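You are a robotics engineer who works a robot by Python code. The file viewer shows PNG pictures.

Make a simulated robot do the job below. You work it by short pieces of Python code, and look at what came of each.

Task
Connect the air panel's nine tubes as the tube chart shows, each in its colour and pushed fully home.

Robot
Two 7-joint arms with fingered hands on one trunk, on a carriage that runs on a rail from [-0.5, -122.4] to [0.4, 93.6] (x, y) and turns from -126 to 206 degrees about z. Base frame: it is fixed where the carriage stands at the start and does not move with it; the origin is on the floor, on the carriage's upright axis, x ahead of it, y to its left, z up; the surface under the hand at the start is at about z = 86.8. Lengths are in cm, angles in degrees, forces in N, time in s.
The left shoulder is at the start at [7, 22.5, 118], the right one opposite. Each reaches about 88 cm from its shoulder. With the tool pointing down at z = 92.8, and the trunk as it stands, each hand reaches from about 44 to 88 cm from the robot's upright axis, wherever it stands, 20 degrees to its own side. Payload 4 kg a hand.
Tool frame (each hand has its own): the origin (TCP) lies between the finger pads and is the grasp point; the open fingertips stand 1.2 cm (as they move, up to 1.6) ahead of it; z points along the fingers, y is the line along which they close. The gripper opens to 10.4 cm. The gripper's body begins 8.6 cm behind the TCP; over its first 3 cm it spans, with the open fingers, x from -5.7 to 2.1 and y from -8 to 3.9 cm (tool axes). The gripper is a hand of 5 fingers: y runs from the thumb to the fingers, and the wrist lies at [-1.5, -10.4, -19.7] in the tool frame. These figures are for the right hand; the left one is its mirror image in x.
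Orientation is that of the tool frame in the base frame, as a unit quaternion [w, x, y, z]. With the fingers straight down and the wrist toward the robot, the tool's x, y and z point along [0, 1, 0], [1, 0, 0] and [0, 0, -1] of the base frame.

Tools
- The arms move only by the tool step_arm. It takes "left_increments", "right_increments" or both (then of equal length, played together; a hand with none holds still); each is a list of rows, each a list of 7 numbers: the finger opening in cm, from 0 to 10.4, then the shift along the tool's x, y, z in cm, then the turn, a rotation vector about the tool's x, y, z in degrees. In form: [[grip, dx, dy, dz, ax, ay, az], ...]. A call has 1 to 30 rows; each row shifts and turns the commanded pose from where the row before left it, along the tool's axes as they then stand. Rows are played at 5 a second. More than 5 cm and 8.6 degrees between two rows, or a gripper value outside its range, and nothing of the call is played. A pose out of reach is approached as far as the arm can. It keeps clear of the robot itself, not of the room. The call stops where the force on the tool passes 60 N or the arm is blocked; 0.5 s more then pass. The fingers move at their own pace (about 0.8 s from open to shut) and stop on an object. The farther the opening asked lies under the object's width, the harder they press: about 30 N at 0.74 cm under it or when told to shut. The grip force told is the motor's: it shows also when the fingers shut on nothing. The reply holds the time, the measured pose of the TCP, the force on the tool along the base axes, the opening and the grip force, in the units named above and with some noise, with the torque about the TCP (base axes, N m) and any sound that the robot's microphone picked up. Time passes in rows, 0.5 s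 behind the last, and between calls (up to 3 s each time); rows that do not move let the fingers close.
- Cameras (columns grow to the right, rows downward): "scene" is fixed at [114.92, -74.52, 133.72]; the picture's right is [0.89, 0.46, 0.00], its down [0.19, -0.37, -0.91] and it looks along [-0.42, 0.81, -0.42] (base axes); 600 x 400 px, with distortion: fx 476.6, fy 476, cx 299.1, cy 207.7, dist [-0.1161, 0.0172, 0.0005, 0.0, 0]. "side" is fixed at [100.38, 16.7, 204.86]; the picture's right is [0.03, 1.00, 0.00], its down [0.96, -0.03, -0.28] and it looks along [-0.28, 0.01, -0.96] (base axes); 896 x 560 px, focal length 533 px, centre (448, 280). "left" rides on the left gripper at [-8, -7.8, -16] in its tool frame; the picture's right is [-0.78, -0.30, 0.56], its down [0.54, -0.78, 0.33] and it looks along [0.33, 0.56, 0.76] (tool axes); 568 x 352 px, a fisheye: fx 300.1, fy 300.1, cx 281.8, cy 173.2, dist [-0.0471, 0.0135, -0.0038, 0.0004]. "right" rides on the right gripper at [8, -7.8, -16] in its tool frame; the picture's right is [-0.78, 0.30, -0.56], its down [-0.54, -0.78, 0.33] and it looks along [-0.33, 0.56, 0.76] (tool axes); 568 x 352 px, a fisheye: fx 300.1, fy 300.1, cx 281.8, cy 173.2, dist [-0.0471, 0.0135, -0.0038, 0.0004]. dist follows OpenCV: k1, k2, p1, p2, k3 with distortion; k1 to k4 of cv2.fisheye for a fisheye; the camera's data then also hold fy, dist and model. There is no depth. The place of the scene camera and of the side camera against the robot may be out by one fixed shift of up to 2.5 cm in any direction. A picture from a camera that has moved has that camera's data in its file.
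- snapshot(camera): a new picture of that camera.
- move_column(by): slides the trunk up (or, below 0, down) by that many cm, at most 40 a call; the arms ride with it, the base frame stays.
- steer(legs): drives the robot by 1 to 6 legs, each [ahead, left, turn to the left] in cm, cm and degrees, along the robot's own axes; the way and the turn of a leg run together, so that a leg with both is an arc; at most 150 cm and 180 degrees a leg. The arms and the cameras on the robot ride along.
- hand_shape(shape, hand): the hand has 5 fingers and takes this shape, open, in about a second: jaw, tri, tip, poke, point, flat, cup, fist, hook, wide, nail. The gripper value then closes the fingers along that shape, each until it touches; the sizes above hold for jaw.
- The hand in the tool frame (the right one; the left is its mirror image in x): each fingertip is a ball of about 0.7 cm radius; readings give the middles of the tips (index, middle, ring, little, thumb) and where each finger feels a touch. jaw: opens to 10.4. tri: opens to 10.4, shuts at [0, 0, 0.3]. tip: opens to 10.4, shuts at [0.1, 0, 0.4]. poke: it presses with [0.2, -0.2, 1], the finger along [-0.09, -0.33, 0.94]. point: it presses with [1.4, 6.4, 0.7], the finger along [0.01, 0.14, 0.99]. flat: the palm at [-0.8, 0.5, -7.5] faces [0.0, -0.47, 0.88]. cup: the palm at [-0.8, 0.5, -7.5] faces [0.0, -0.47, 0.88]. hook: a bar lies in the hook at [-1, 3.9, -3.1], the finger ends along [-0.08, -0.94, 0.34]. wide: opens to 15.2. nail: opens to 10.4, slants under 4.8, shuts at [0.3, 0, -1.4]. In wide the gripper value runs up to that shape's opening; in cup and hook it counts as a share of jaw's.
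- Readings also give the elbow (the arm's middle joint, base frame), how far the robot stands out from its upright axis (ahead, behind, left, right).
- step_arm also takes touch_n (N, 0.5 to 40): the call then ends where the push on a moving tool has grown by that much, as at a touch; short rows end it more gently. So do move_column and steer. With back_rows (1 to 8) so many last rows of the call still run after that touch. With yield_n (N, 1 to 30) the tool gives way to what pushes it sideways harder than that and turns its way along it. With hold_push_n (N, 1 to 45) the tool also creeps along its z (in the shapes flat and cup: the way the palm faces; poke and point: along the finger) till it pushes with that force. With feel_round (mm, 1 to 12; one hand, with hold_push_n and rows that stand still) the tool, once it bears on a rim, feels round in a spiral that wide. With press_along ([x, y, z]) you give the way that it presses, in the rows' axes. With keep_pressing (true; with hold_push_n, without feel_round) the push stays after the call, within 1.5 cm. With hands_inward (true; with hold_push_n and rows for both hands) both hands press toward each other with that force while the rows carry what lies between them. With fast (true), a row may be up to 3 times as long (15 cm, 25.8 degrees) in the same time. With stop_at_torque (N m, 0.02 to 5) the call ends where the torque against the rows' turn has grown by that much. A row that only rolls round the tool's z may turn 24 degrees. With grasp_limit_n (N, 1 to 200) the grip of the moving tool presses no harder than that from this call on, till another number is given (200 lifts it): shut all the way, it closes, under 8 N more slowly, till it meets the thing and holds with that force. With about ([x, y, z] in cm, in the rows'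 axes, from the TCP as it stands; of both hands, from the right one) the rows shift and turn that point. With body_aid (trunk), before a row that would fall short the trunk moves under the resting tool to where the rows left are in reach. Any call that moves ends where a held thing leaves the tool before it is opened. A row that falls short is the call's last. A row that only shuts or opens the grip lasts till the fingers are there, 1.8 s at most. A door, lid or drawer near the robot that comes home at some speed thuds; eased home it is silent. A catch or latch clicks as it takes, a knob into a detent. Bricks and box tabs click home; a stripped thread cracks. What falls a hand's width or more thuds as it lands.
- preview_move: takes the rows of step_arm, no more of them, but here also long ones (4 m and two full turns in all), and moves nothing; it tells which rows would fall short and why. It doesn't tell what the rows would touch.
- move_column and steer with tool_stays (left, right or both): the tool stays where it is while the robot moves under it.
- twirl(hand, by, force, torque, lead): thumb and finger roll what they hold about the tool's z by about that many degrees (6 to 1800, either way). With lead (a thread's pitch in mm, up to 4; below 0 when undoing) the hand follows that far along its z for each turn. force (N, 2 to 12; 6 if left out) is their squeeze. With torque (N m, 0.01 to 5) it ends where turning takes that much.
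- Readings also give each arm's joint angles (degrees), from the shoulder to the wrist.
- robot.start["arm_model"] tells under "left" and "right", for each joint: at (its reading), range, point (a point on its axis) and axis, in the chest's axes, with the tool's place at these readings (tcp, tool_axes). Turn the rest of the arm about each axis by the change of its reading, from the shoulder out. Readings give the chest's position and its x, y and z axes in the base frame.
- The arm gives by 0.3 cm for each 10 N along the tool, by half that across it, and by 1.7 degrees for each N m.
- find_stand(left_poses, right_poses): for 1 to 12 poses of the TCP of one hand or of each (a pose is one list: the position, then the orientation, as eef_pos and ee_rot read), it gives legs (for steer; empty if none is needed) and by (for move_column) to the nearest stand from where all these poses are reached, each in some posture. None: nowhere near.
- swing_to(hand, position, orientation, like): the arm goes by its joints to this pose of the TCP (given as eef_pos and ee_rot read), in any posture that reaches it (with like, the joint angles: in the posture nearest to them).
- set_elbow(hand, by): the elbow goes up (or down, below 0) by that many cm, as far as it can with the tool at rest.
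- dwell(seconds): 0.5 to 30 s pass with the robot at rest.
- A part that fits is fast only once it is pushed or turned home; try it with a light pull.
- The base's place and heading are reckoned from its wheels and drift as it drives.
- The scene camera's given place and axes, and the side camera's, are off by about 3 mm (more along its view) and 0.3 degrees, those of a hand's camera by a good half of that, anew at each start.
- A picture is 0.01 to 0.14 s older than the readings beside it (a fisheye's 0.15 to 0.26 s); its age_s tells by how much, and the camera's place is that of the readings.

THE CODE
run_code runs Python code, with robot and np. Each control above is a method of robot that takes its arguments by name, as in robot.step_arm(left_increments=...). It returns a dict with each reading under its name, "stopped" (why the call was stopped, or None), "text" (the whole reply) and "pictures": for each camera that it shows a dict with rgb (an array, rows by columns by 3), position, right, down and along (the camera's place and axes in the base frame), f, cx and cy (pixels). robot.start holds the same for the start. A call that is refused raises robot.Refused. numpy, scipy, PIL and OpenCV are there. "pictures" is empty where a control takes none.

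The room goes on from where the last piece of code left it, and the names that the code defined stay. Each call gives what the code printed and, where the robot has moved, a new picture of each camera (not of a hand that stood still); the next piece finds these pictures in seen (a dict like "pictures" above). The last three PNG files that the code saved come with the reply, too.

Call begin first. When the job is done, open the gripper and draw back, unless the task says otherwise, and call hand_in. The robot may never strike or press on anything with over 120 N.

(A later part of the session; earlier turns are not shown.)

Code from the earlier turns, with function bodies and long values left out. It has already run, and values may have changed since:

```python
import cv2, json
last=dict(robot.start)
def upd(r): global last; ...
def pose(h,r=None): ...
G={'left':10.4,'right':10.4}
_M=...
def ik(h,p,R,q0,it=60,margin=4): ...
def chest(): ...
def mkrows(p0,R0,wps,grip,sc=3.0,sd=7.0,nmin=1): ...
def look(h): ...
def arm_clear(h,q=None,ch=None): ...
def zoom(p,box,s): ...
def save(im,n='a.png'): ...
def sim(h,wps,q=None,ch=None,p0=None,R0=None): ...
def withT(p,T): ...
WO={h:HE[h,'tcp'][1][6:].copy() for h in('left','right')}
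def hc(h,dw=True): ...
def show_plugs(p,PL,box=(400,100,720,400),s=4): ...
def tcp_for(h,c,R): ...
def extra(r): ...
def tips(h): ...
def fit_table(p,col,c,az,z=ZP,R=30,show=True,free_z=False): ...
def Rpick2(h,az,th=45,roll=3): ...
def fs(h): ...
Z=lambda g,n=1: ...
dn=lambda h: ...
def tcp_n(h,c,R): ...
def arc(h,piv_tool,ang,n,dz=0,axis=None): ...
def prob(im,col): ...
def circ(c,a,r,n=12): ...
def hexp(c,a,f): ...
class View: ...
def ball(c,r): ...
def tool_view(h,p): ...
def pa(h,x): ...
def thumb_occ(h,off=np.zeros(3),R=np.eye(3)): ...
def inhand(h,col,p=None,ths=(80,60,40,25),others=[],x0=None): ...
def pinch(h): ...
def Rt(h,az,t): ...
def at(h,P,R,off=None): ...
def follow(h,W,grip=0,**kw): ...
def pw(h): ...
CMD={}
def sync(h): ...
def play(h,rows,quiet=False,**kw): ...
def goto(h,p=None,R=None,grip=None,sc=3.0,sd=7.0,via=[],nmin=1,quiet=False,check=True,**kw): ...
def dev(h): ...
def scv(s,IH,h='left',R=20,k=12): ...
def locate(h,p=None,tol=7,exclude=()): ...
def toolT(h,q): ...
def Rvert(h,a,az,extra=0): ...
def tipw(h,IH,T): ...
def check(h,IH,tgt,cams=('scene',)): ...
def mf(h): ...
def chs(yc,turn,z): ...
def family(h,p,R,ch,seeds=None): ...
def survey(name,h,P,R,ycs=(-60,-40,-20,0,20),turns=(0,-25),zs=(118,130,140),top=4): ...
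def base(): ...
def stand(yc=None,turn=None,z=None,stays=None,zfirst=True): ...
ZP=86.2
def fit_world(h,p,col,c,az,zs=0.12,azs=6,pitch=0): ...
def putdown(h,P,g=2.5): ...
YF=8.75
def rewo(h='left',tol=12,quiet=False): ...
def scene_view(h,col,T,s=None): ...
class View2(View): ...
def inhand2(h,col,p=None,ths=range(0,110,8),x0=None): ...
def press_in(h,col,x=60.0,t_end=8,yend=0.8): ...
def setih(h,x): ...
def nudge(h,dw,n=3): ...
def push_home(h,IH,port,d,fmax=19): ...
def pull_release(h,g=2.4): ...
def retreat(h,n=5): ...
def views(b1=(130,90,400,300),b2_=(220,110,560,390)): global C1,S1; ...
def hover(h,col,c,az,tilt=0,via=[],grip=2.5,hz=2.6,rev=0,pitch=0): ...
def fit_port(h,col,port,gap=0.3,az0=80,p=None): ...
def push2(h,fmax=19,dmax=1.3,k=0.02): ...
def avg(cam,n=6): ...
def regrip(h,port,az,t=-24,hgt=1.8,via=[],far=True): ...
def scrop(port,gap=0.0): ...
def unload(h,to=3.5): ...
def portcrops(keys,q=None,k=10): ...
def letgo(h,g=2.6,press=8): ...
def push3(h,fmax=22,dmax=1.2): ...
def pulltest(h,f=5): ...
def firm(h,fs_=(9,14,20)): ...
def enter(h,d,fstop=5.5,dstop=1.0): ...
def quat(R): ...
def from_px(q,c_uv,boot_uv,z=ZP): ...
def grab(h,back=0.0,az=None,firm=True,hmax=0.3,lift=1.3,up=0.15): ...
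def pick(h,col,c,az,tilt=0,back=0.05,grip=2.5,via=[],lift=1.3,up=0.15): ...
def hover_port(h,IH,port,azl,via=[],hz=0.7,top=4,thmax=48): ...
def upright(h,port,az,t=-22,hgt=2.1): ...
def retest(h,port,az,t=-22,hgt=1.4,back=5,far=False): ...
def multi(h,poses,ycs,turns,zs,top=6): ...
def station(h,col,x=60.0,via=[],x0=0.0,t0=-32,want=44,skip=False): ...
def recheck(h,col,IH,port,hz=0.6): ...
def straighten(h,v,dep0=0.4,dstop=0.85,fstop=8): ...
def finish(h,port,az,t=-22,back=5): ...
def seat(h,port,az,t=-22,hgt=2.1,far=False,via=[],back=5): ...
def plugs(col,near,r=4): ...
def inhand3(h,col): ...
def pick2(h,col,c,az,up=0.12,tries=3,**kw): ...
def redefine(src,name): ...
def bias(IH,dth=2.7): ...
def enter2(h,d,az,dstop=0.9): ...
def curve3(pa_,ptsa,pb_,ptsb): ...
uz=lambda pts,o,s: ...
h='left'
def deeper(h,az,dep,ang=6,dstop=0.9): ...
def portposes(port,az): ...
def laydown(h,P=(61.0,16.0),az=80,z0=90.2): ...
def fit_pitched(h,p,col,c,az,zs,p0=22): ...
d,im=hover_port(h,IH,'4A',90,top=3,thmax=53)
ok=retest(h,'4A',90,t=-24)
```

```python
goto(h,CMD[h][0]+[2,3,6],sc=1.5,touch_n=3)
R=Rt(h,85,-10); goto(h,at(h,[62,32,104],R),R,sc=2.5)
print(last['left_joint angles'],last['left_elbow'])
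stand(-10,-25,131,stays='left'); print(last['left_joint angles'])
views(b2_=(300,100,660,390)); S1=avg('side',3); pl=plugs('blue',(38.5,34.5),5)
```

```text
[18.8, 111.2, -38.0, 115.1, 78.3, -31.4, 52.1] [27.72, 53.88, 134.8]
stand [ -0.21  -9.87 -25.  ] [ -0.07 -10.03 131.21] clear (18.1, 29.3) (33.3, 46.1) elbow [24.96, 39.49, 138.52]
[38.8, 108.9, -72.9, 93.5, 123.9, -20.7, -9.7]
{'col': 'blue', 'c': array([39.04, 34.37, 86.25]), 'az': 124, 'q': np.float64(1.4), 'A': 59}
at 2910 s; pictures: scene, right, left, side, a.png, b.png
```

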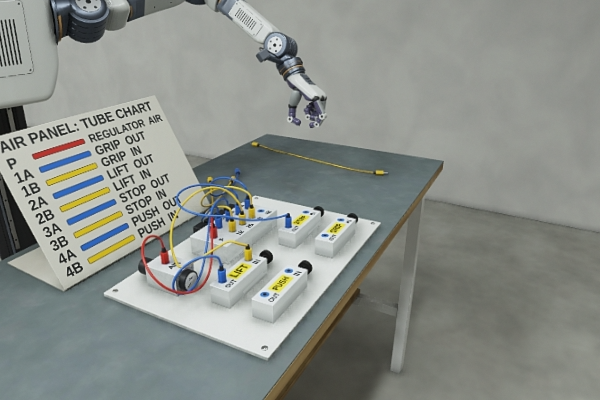

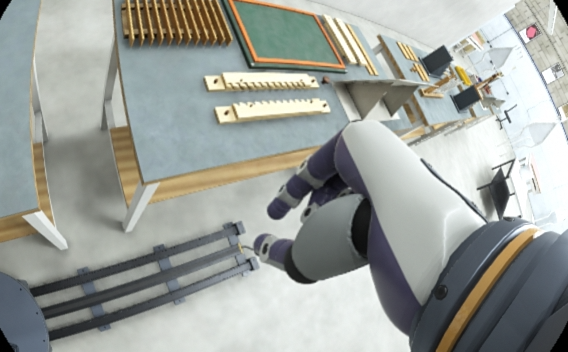

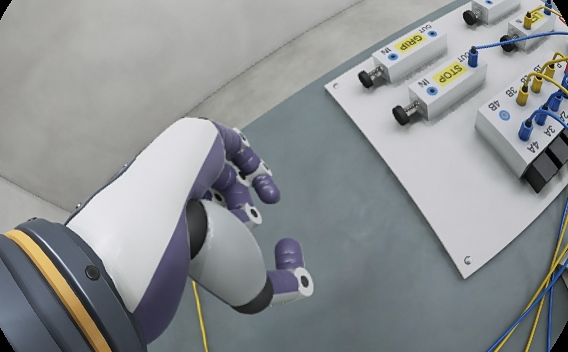

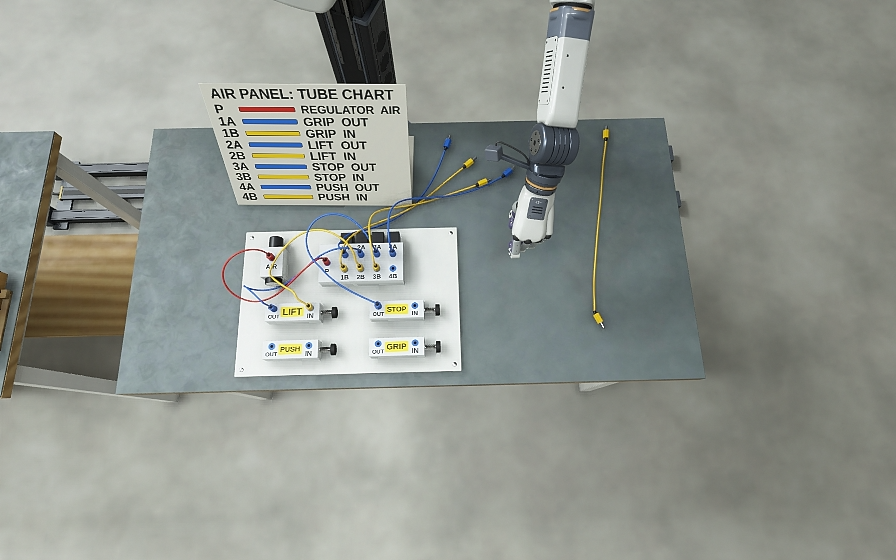

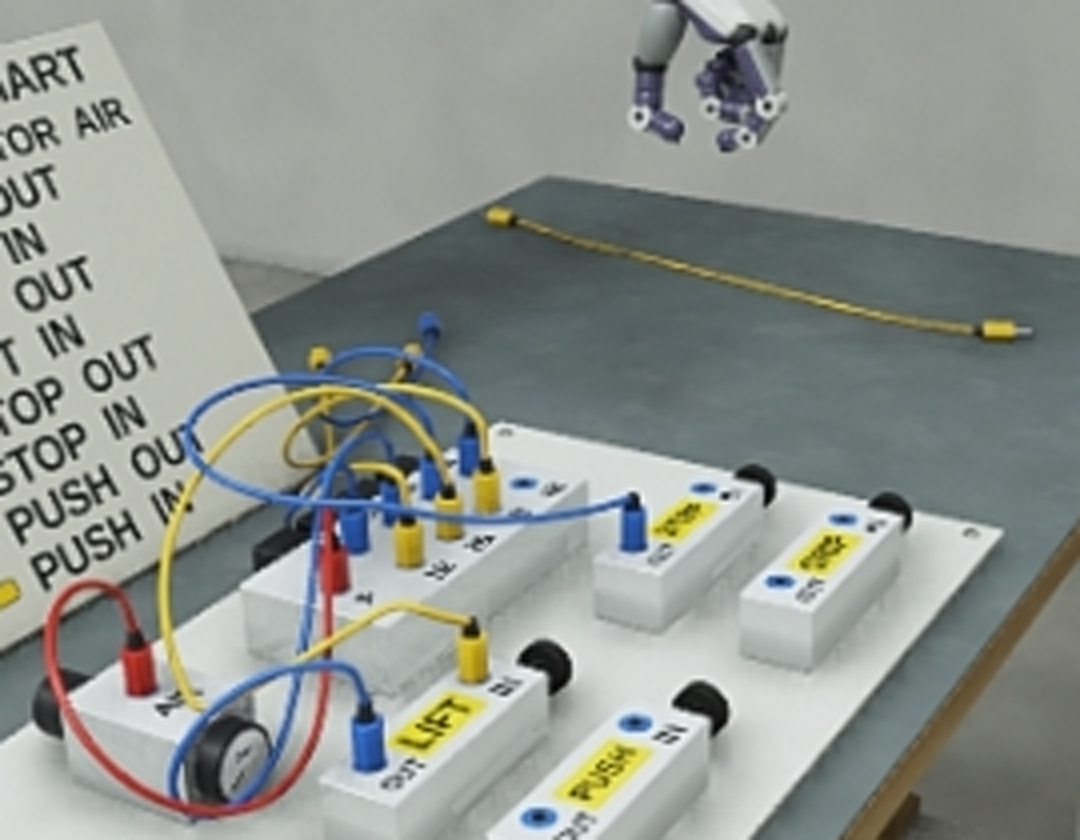

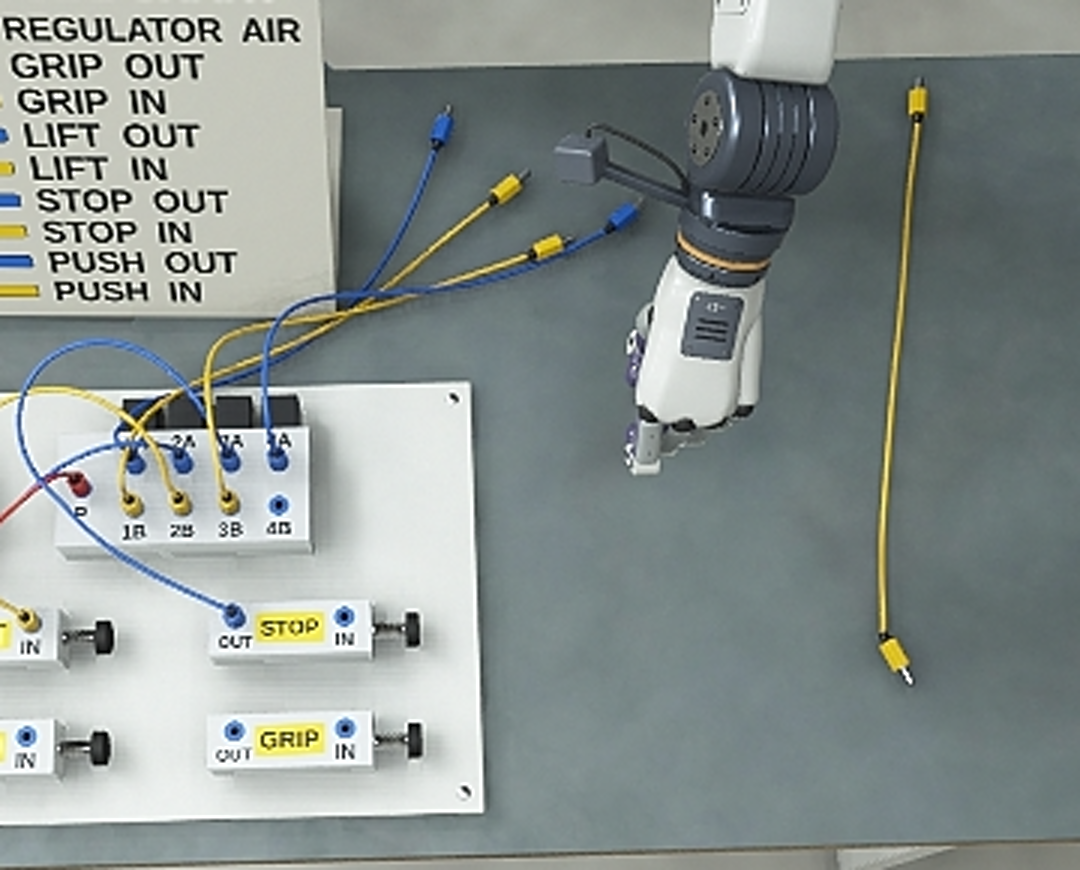

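```python
c=pl[0]['c']
stand(-21,-22,133,stays='left'); print(last['left_joint angles'])
R=Rt(h,112,0)
IH=pick2(h,'blue',np.r_[c[:2],ZP],120,up=0.08,back=0.03,via=[(at(h,[46,36,98],R),R)])
print(last['left_touch'],last['left_fingertips'][0],last['left_joint angles'])
```

```text
stand [  0.31 -20.88 -21.9 ] [ -0.16 -21.12 132.91] clear (18.8, 29.2) (34.6, 47.0) elbow [24.54, 29.68, 135.85]
[50.3, 101.0, -82.7, 70.9, 143.3, -33.5, -38.3]
{'err': 0.0, 'lim': 17, 'chart': 10.7, 'table': 12.2, 'q': array([  25.,  101., -109.,   99.,  145.,   32.,   -8.])}
plug [39.09 34.39 86.23] 127.6 roll -16 shift [0.05 0.02 0.03] [-0.12  0.12 -0.11]
pressed [39.16 34.19 86.34] [[-0.61, 1.5, -0.72], None, None, None, None]
shut up 0.0 1.09 [[-0.42, 0.79, -1.3], None, None, None, [-0.32, -0.86, -1.25]]
 w [0.9, 0.72, 0.71] [[-0.28, 0.39, -1.36], None, None, None, [-0.23, -0.88, -1.32]]
 inhand [  0.19  -0.13   0.06 100.04  -1.83  12.33]
 quality cz -1.36 n -0.13 w 0.71
[[-0.33, 0.48, -1.39], None, None, None, [-0.28, -0.88, -1.34]] [-0.4, 0.89, -1.33] [18.7, 102.5, -101.6, 102.9, 156.6, 34.3, -11.9]
at 2932 s; pictures: scene, right, left, side, a.png
```

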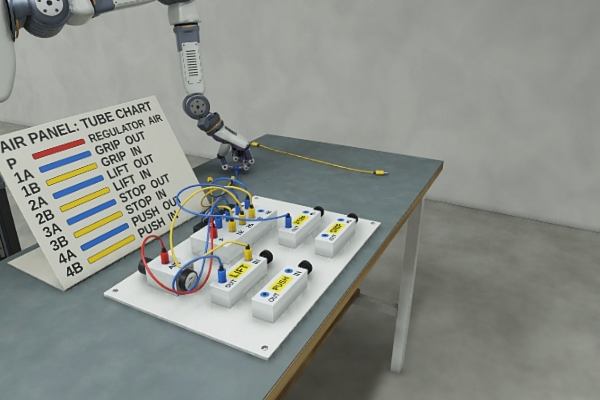

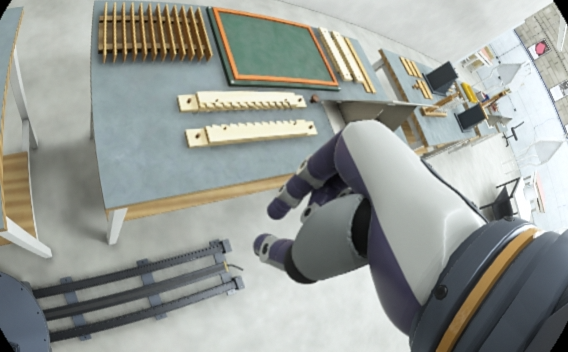

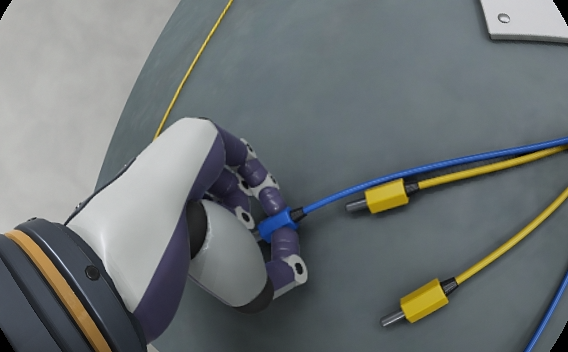

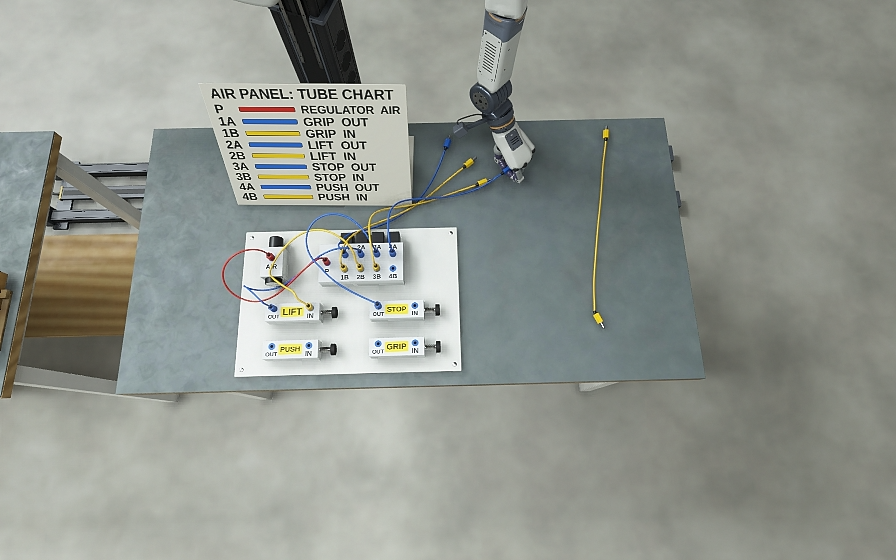

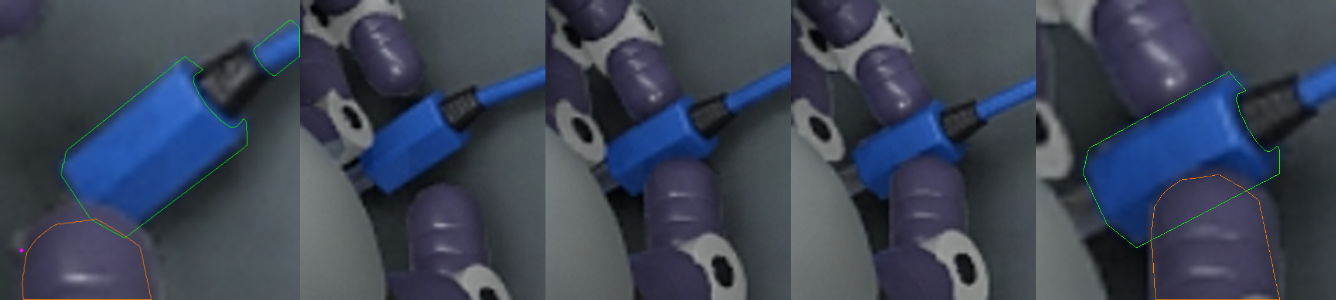

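```python
R=Rt(h,90,-8)
goto(h,at(h,[54,30,90.5],R),R,via=[(at(h,[44,35,90],Rt(h,112,0)),Rt(h,112,0))],sc=1.8)
print(last['left_joint angles'])
ST2=[(np.array([62.5,10.3,89.7]),Rt(h,90,-32)),(np.array([62.5,10,89.4]),Rt(h,90,5))]
multi(h,ST2+portposes('PO',60),[-4,4,10,16,22],[-40,-50,-60,-70],[120,124,128,132],top=8);
```

```text
[22.5, 97.6, -85.2, 81.0, 46.2, 13.4, 69.0]
   (28, -4, -60, 132, [(42, 11.4), (28, 9.4), (45, 5.6), (35, 8.5), (56, 9.0)])
   (26, 4, -60, 132, [(35, 11.4), (26, 9.4), (41, 5.5), (29, 6.0), (50, 9.8)])
   (24, -4, -50, 128, [(35, 11.3), (24, 9.4), (27, 7.0), (26, 5.2), (56, 6.0)])
   (24, -4, -60, 128, [(37, 10.9), (24, 9.4), (30, 7.5), (33, 6.2), (59, 6.3)])
   (24, 4, -70, 132, [(37, 11.4), (24, 9.4), (46, 5.8), (36, 10.4), (56, 8.1)])
   (22, -4, -70, 128, [(31, 10.4), (22, 9.4), (34, 4.1), (31, 3.4), (38, 5.0)])
   (22, 10, -50, 124, [(23, 11.1), (22, 9.4), (36, 4.7), (26, 3.3), (41, 5.4)])
   (21, 4, -60, 128, [(30, 10.9), (21, 9.4), (41, 4.3), (39, 3.3), (57, 6.8)])
at 2935 s; pictures: scene, left, side
```

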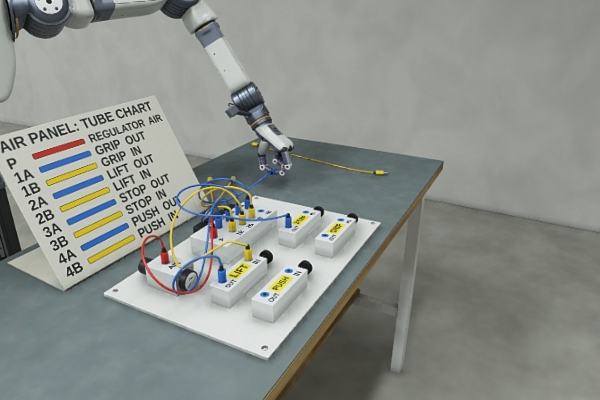

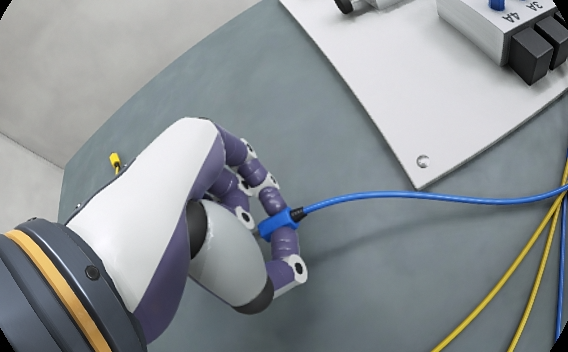

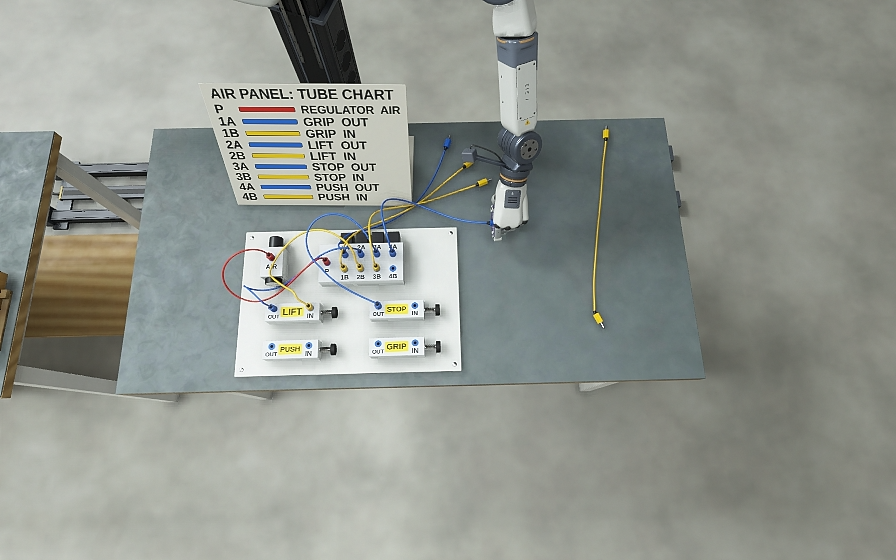

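```python
stand(-6,-28,131,stays='left'); print(last['left_joint angles'])
R=Rt(h,90,-15); R1=Rt(h,90,-32)
goto(h,at(h,[62.5,YF+4,91.8],R1),R1,via=[(at(h,[60,22,90.5],R),R)],sc=1.2)
print(last['left_grip_width'],last['left_touch'],last['left_ft_force'],last['left_joint angles'])
IH=inhand2(h,'blue',x0=IH['x']); print(IH['x'])
save(zoom(look(h),(200,130,480,350),4))
```

```text
steer>> ['cut short: leg 2'] None
stand [ -0.11 -15.23 -28.4 ] [ -0.06 -15.15 130.79] clear (14.2, 15.7) (34.4, 46.3) elbow [27.41, 33.47, 135.92]
[43.1, 106.3, -105.2, 94.2, 80.6, 8.6, 34.0]
0.7 [[-0.33, 0.52, -1.29], None, None, None, [-0.34, -0.83, -1.35]] [-0.3, -0.7, 0.6] [37.3, 92.3, -87.9, 92.0, 53.9, 9.8, 77.0]
[  0.19  -0.31   0.16 101.24  -2.82  20.71]
at 2945 s; pictures: scene, right, left, side, a.png
```

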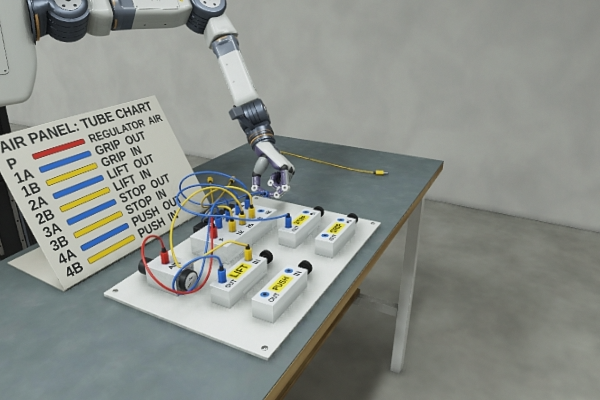

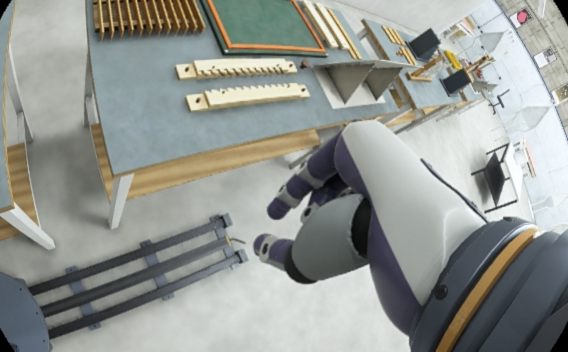

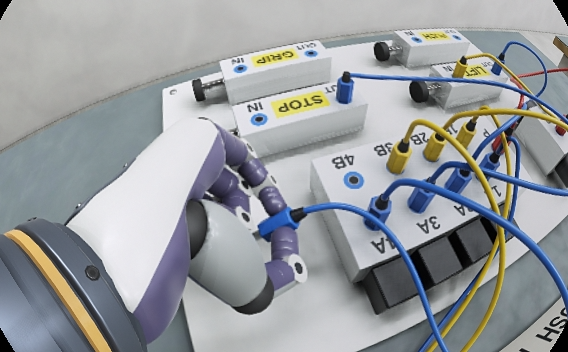

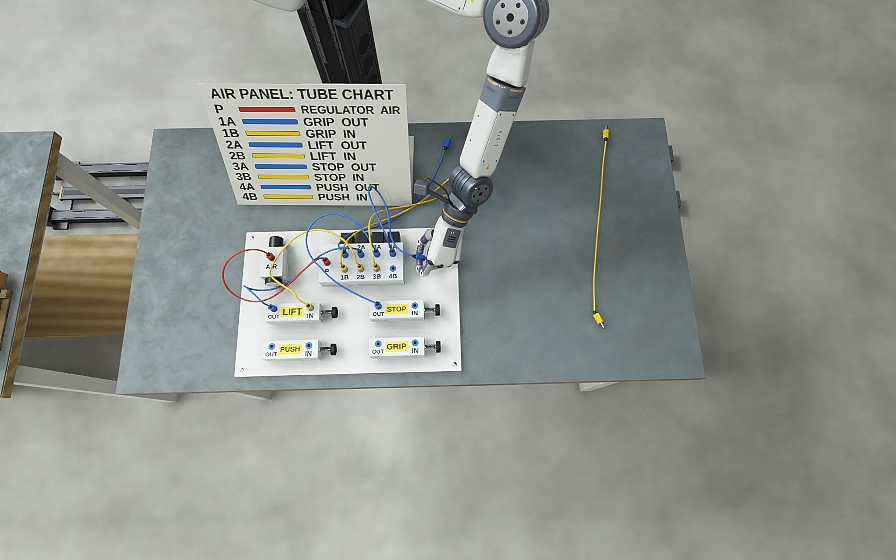

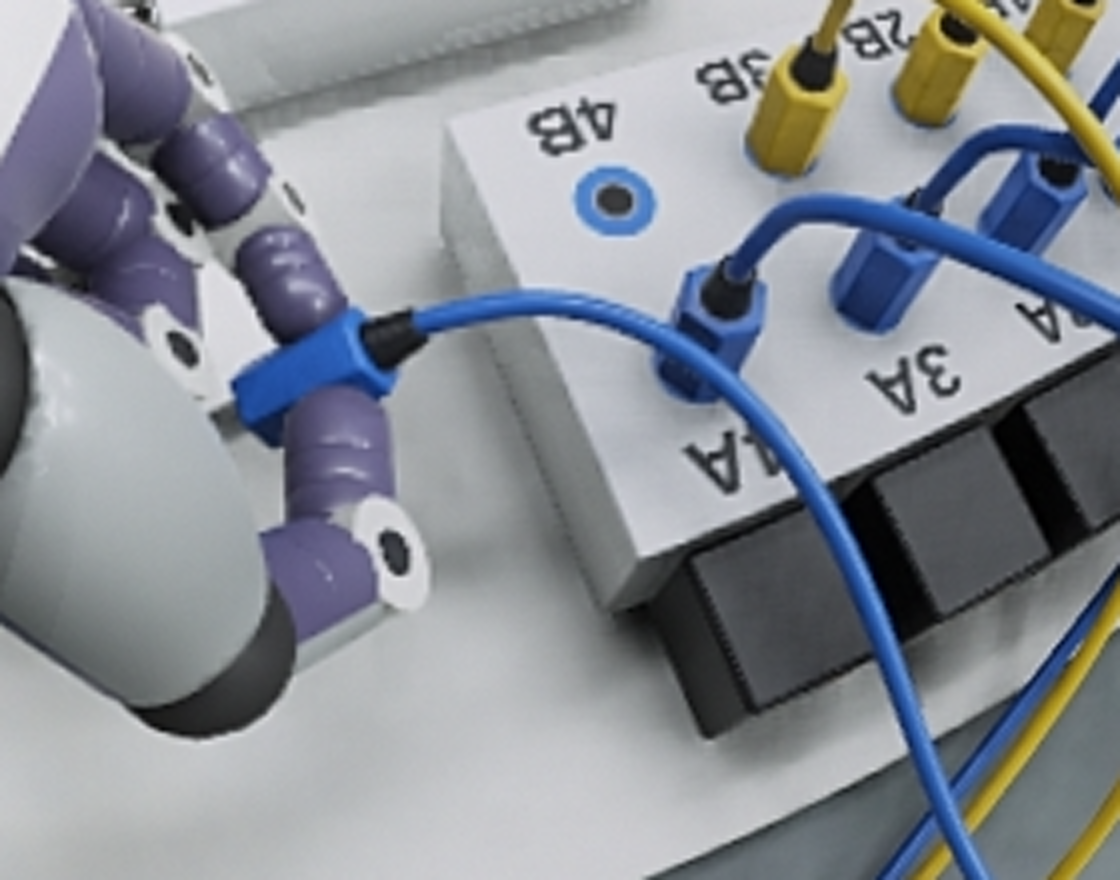

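```python
print(sim(h,[(at(h,[59.3,10.3,89.7],R1),R1),(at(h,[59.3,10,89.4],Rt(h,90,10)),Rt(h,90,10))]))
IH=station(h,'blue',x=59.4,x0=IH['x'][0],want=44,low=True)
```

```text
{'err': 0.143, 'lim': 2, 'chart': 7.0, 'table': 11.9, 'q': array([-64., 140., -21., 110., 162.,  37.,  -2.])}
rewo n 3 e 0.07 d [-0.01 -0.04  0.04] WO [-0.03  0.1  -0.4 ]
  arc [59.19 10.27 89.7 ] [-0.57, 1.75, 1.03] 0.81 [ 0.22 -0.27  0.17 77.29  1.57 11.2 ]
  t-15 [59.23  9.91 89.37] [0.37, 1.5, 0.67] 0.68 [ 0.48 -0.11  0.15 53.28 -2.12  4.11]
Traceback (most recent call last):
  File "code245", line 2, in <module>
    IH=station(h,'blue',x=59.4,x0=IH['x'][0],want=44,low=True)
  File "code46", line 20, in goto
    if s['err']>0.03 or s['chart']<0.5 or s['table']<0.5: raise RuntimeError(f'path refused {s}')
                                                          ^^^^^^^^^^^^^^^^^^^^^^^^^^^^^^^^^^^^^^^
RuntimeError: path refused {'err': 0.092, 'lim': 2, 'chart': 5.7, 'table': 13.4, 'q': array([  86.,   83., -145.,  102.,  162.,   27.,  -41.])}
at 2956 s; pictures: scene, left, side
```

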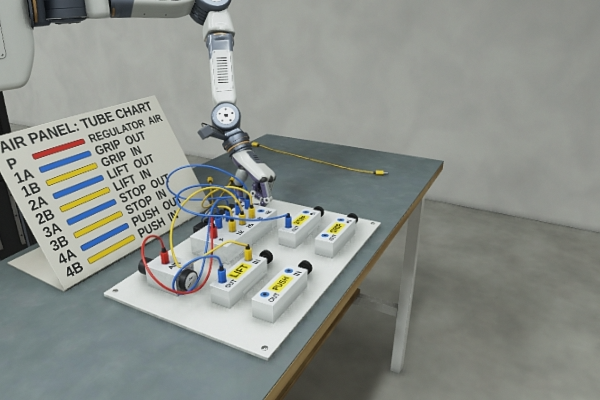

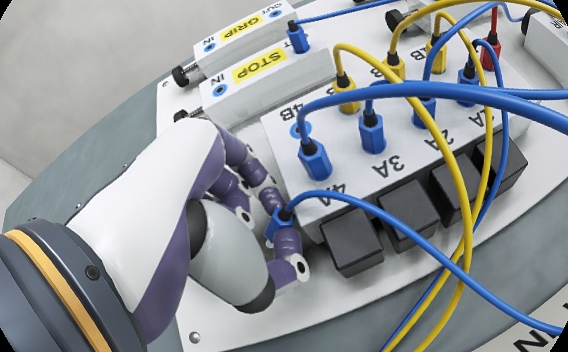

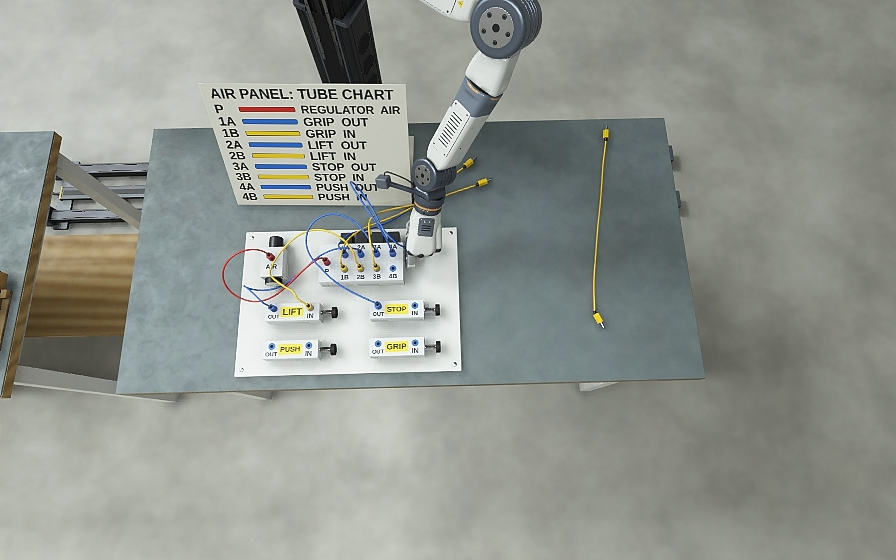

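```python
print(last['left_joint angles'],chest()[0])
r=goto(h,CMD[h][0]+[0,-0.2,-0.08],sc=0.1,touch_n=4,quiet=True,check=False); I=inhand2(h,'blue',ths=range(28,80,8)); print(pw(h),last['left_mean force'],last['left_grip_width'],I['x']); ims=[cv2.resize(I['img'],(300,300))]
if I['x'][3]>46 and I['x'][1]<0.15:
    r=goto(h,CMD[h][0]+[0,-0.15,-0.05],sc=0.1,touch_n=4,quiet=True,check=False); I=inhand2(h,'blue',ths=range(28,80,8)); print(pw(h),last['left_mean force'],last['left_grip_width'],I['x']); ims.append(cv2.resize(I['img'],(300,300)))
goto(h,CMD[h][0]+[0,0.12,0.05],sc=0.5,check=False); play(h,Z(0,3),grasp_limit_n=10,quiet=True); play(h,Z(0,3),grasp_limit_n=15,quiet=True)
goto(h,CMD[h][0]+[0,0.8,0.4],sc=0.5,check=False); play(h,Z(0,2),grasp_limit_n=17,quiet=True)
R3=Rt(h,80,-30); goto(h,at(h,[62,14,98],R3),R3,via=[(CMD[h][0]+[0,1.5,2],CMD[h][1])],sc=1.5,sd=5,check=False)
IH=inhand2(h,'blue',ths=range(8,70,6)); print(IH['x'],last['left_grip_width'],last['left_touch'],last['left_joint angles'],chest()[0]); ims.append(cv2.resize(IH['img'],(300,300))); save(np.hstack(ims))
```

```text
[90.8, 84.2, -147.6, 100.1, 164.3, 20.2, -38.9] [ -0.   -15.2  135.25]
[59.18  9.92 89.22] [0.02, 1.94, 0.36] 0.65 [ 0.21 -0.02  0.18 46.75  0.18 -2.13]
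[59.08  9.89 89.24] [0.53, 2.64, 0.09] 0.71 [ 0.15 -0.01  0.16 45.62  1.36  7.9 ]
  >> ['left hand out of reach, approached as far as the arm can: row 1 (row 1: joint 3, 5 at its end (1 is at the shoulder); short by 1.4 cm and 1.0 degrees)']
[ 0.31  0.09  0.16 58.7  -6.98 18.51] 0.59 [[-0.73, 0.45, -1.49], None, None, None, [-0.33, -0.87, -1.51]] [91.0, 85.4, -147.2, 99.7, 163.3, 19.1, -38.6] [  0.04 -15.16 135.25]
at 2963 s; pictures: scene, left, side, a.png
```

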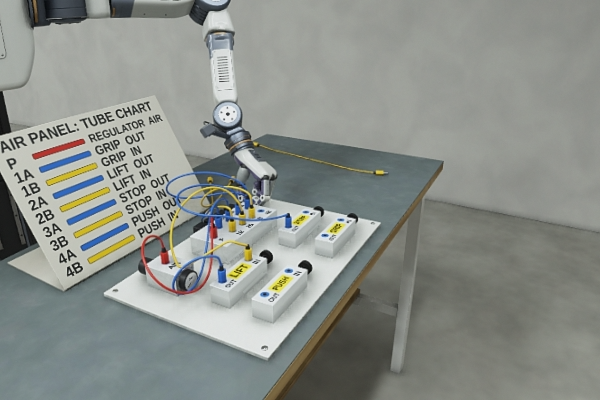

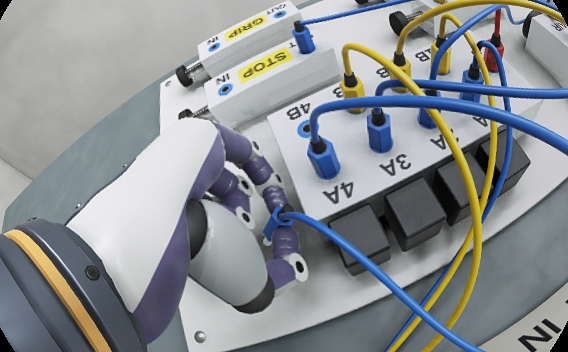

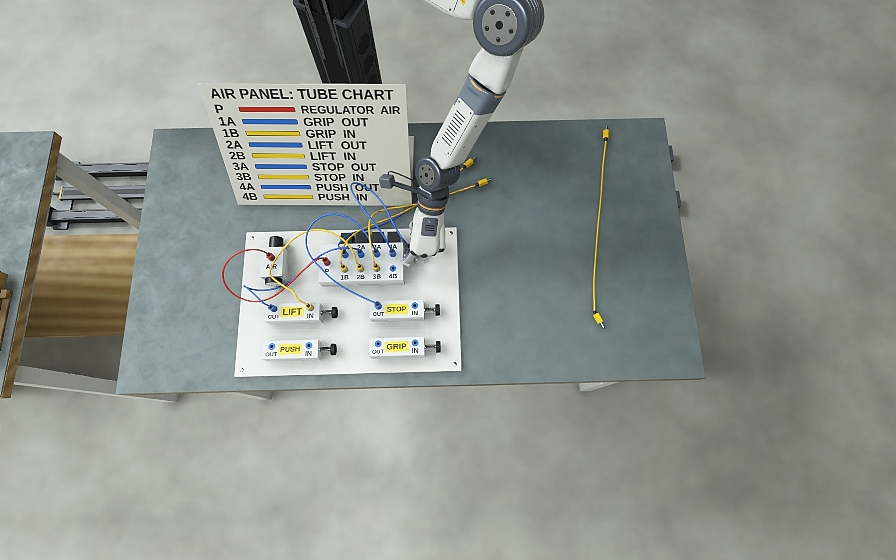

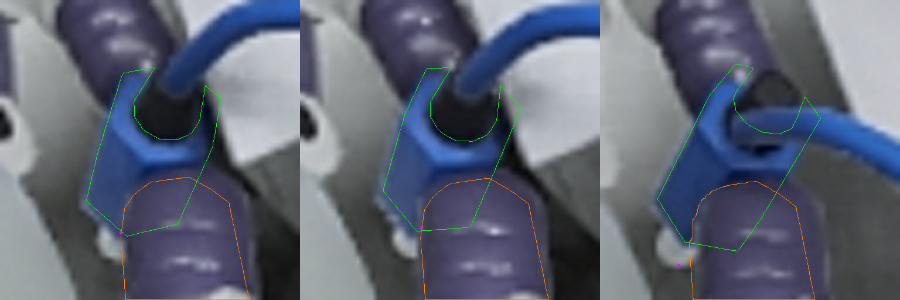

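```python
sync(h); play(h,Z(0,2),grasp_limit_n=11,quiet=True); print(last['left_touch'],last['left_fingertips'][0],pw(h))
for by in (-8,):
    r=upd(robot.set_elbow(hand='left',by=by)); print(extra(r)); sync(h)
    print(last['left_joint angles'],last['left_elbow'],last['left_grip_width'],pw(h),arm_clear('left'))
```

```text
[[-0.39, 0.42, -1.36], None, None, None, [-0.37, -0.93, -1.37]] [-0.42, 0.73, -1.34] [59.02 10.59 89.66]
['left_touch: [[-0.39, 0.39, -1.41], -, -, -, [-0.37, -0.92, -1.34]]', 'left hand out of reach, approached as far as the arm can: row 1']
[91.2, 85.6, -147.3, 100.1, 163.5, 19.1, -39.1] [35.84, 29.66, 133.72] 0.61 [59.04 10.58 89.65] (7.8, 14.4)
at 2965 s; pictures: scene, side
```

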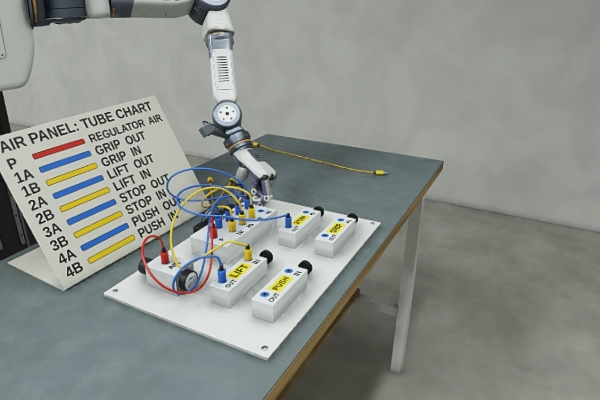

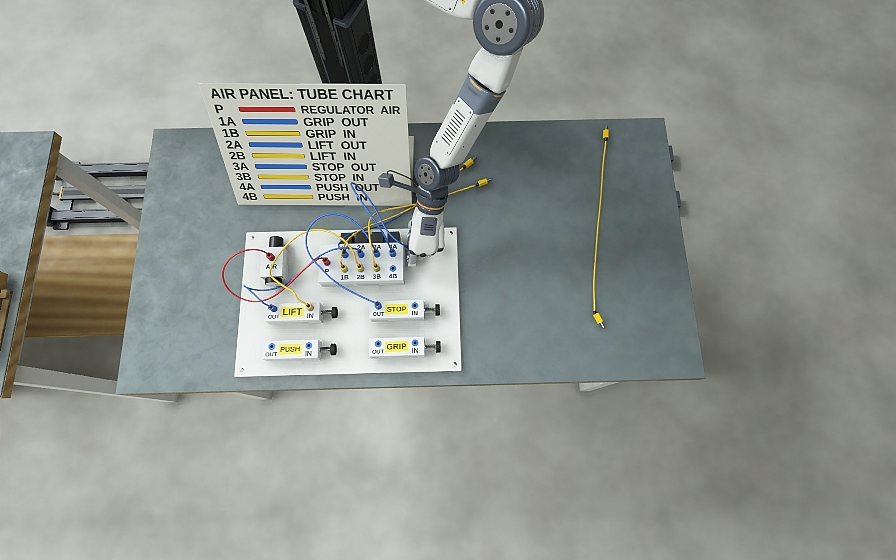

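```python
p0,R0=CMD[h]
def prev(W):
    rows=mkrows(CMD[h][0],CMD[h][1],W,G[h],1.5,5)
    r=robot.preview_move(left_increments=[[float(x) for x in row] for row in rows][:30]); return r['text'][-300:] if isinstance(r,dict) else r
for az_,t_,P in ((90,-32,[59.1,10.8,90.2]),(80,-32,[59.3,11,90.5]),(70,-35,[60,12,92]),(75,-20,[59.5,11.5,91])):
    R=Rt(h,az_,t_); W=[(at(h,P,R),R)]; print(az_,t_,sim(h,W),prev(W))
```

```text
90 -32 {'err': 0.001, 'lim': 9, 'chart': 8.7, 'table': 12.3, 'q': array([  75.,   87., -135.,   93.,   90.,   18.,   41.])} every row is in reach
left fingertips at the last pose, as now bent (base frame): [[60.0, 10.4, 90.7], [59.0, 14.0, 93.8], [58.8, 15.7, 93.5], [58.7, 17.0, 93.2], [57.9, 10.6, 90.7]]
80 -32 {'err': 0.001, 'lim': 11, 'chart': 10.1, 'table': 12.6, 'q': array([  76.,   86., -136.,   87.,   53.,   20.,   72.])} every row is in reach
left fingertips at the last pose, as now bent (base frame): [[60.1, 10.5, 91.0], [59.8, 14.2, 94.1], [59.9, 15.9, 93.8], [60.0, 17.2, 93.5], [58.1, 11.0, 91.0]]
70 -35 {'err': 0.001, 'lim': 6, 'chart': 10.8, 'table': 13.5, 'q': array([  82.,   84., -141.,   78.,   29.,   32.,   94.])}  4.0 degrees; another posture of the arm reaches the last pose; with body_aid the robot looks for a place from which the rows are in reach)
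left fingertips at the last pose, as now bent (base frame): [[60.7, 11.4, 92.5], [61.1, 15.2, 95.4], [61.5, 16.9, 95.1], [61.8, 18.1, 94.7], [58.8, 12.2, 92.5]]
75 -20 {'err': 0.001, 'lim': 5, 'chart': 10.1, 'table': 14.8, 'q': array([  77.,   89., -129.,   92.,   40.,    6.,   73.])} every row is in reach
left fingertips at the last pose, as now bent (base frame): [[60.3, 10.9, 91.4], [60.1, 13.9, 95.2], [60.3, 15.7, 95.3], [60.6, 16.9, 95.3], [58.3, 11.6, 91.5]]
at 2965 s; pictures: scene, side
```

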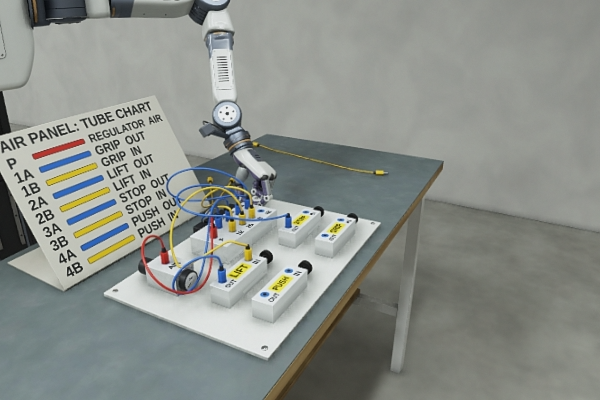

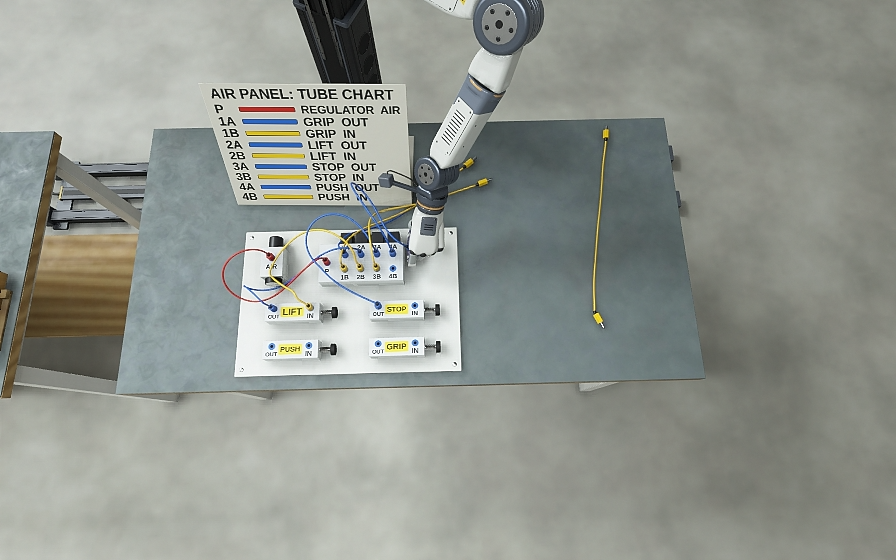

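```python
R=Rt(h,86,-32); goto(h,at(h,[59.2,11,90.4],R),R,sc=1,sd=4,check=False); print(last['left_joint angles'],last['left_grip_width'])
play(h,Z(0,2),grasp_limit_n=15,quiet=True)
goto(h,at(h,[60.5,13,93.5],R),R,sc=1.2,check=False); print(last['left_joint angles'],last['left_elbow'])
r=upd(robot.set_elbow(hand='left',by=-10)); print(extra(r)); sync(h)
print(last['left_joint angles'],last['left_elbow'],last['left_grip_width'],pw(h),arm_clear('left'),chest()[0])
IH=inhand2(h,'blue',ths=range(28,80,6)); print(IH['x'],last['left_touch']); save(np.hstack([cv2.resize(IH['img'],(512,512)),scv(avg('scene',3),IH,R=16,k=16)]))
```

```text
[75.2, 86.5, -134.8, 90.2, 72.4, 17.2, 56.5] 0.61
[76.5, 93.2, -127.5, 91.5, 36.8, 12.2, 88.9] [32.09, 31.89, 133.24]
['left_touch: [[-0.27, 0.39, -1.51], -, -, -, [-0.44, -0.95, -1.44]]', 'left hand out of reach, approached as far as the arm can: row 1']
[78.3, 93.7, -128.6, 91.8, 33.9, 11.8, 91.4] [31.76, 31.98, 133.25] 0.61 [60.21 12.89 93.51] (14.4, 15.6) [ -0.05 -15.16 134.15]
[ 0.33  0.01  0.18 54.42 -3.78  6.35] [[-0.29, 0.33, -1.41], None, None, None, [-0.46, -0.88, -1.43]]
at 2970 s; pictures: scene, left, side, a.png
```

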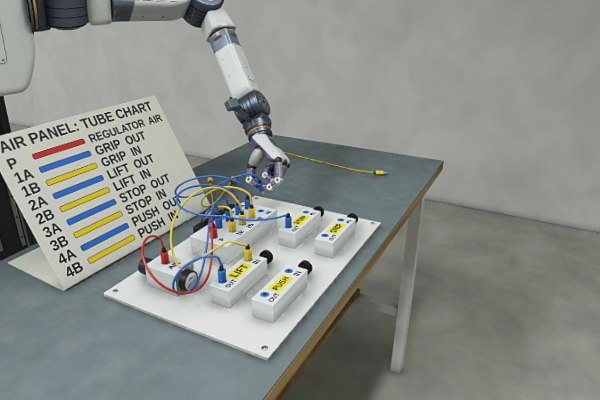

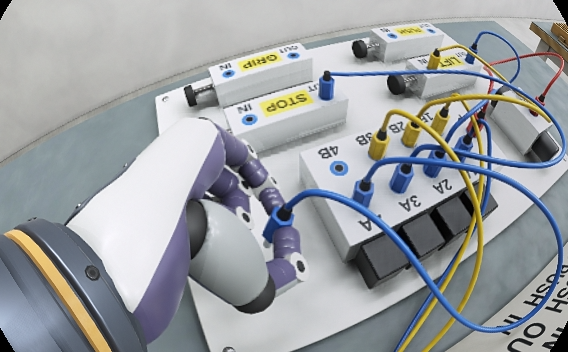

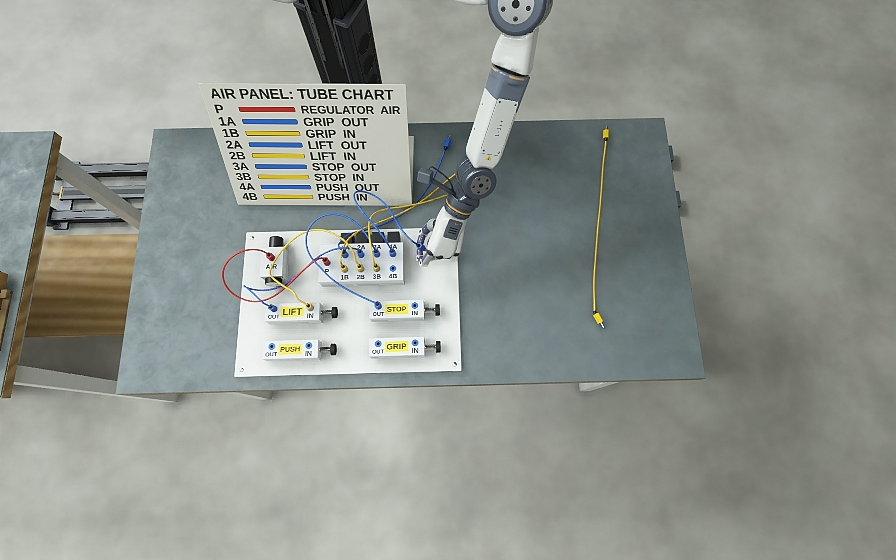

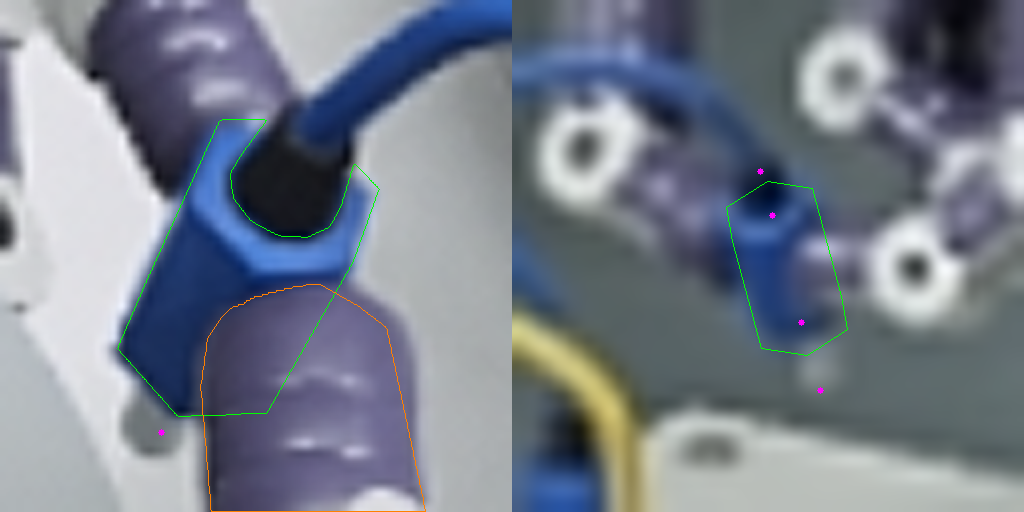

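```python
def simbase(h,path,n=12):
    q=np.array(last[h+'_joint angles'],float); p,R=pose(h); x,y,ph=base(); cur=np.array([y,ph,chest()[0][2]]); rg=_M[h][5]; out=[]
    for tg in path:
        tg=np.array(tg,float); em=0; lm=99
        for s in np.linspace(0,1,n+1)[1:]:
            b=cur+(tg-cur)*s; c_,Rc=chs(*b); q,e=ik(h,Rc.T@(p-c_),Rc.T@R,q,it=20); em=max(em,e); lm=min(lm,np.minimum(q-rg[:,0],rg[:,1]-q).min())
        cur=tg; out.append((tuple(tg),round(em,3),round(lm),q.round()))
    return out
for path in ([(-15,-28,127),(4,-28,127)],[(4,-28,134),(4,-28,127)],[(-15,-45,134),(0,-45,134),(0,-45,129)]):
    for o in simbase(h,path): print(o)
    print()
```

```text
((np.float64(-15.0), np.float64(-28.0), np.float64(127.0)), np.float64(0.0), 20, array([ 48., 102., -92., 100.,   1.,  10., 127.]))
((np.float64(4.0), np.float64(-28.0), np.float64(127.0)), np.float64(0.001), 30, array([ -5.,  78., -21., 114.,  39., -29.,  84.]))

((np.float64(4.0), np.float64(-28.0), np.float64(134.0)), np.float64(0.001), 4, array([  92.,   72., -143.,  106.,  158.,   22.,  -18.]))
((np.float64(4.0), np.float64(-28.0), np.float64(127.0)), np.float64(0.12), 4, array([ 100.,   82., -143.,  112.,  160.,   18.,  -26.]))

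((np.float64(-15.0), np.float64(-45.0), np.float64(134.0)), np.float64(0.0), 10, array([  79.,  116., -137.,   92.,   39.,   21.,   85.]))
((np.float64(0.0), np.float64(-45.0), np.float64(134.0)), np.float64(0.004), 4, array([  94.,  110., -143.,  108.,  -31.,  -10.,  155.]))
((np.float64(0.0), np.float64(-45.0), np.float64(129.0)), np.float64(0.001), 6, array([  74.,  112., -121.,  115.,  -22.,  -10.,  150.]))
at 2970 s; pictures: none, as the robot has not moved
```

```python
stand(None,None,127,stays='left'); print(last['left_joint angles'])
stand(2,-28,None,stays='left'); print(last['left_joint angles'],last['left_grip_width'],last['left_touch'],pw(h))
R=Rt(h,90,-10); print(sim(h,[(at(h,[59.4,10.2,89.7],R),R),(at(h,[59.4,10,89.4],Rt(h,90,4)),Rt(h,90,4))]))
```

```text
stand [ -0.11 -15.23 -28.4 ] [ -0.   -15.15 126.91] clear (12.5, 15.5) (32.8, 43.1) elbow [28.94, 32.83, 130.56]
[48.3, 101.8, -91.6, 100.1, -0.5, 10.1, 128.3]
stand [ -0.17   1.75 -28.  ] [ -0.06   1.67 127.09] clear (14.1, 15.7) (32.6, 43.3) elbow [33.16, 47.73, 121.62]
[-11.2, 82.2, -18.0, 113.7, 38.7, -24.2, 86.5] 0.6 [[-0.33, 0.46, -1.26], None, None, None, [-0.27, -0.92, -1.37]] [60.37 12.6  93.51]
{'err': 0.0, 'lim': 27, 'chart': 5.9, 'table': 15.0, 'q': array([ 16.,  57., -35., 116.,  19., -81.,  70.])}
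at 2977 s; pictures: scene, right, left, side
```

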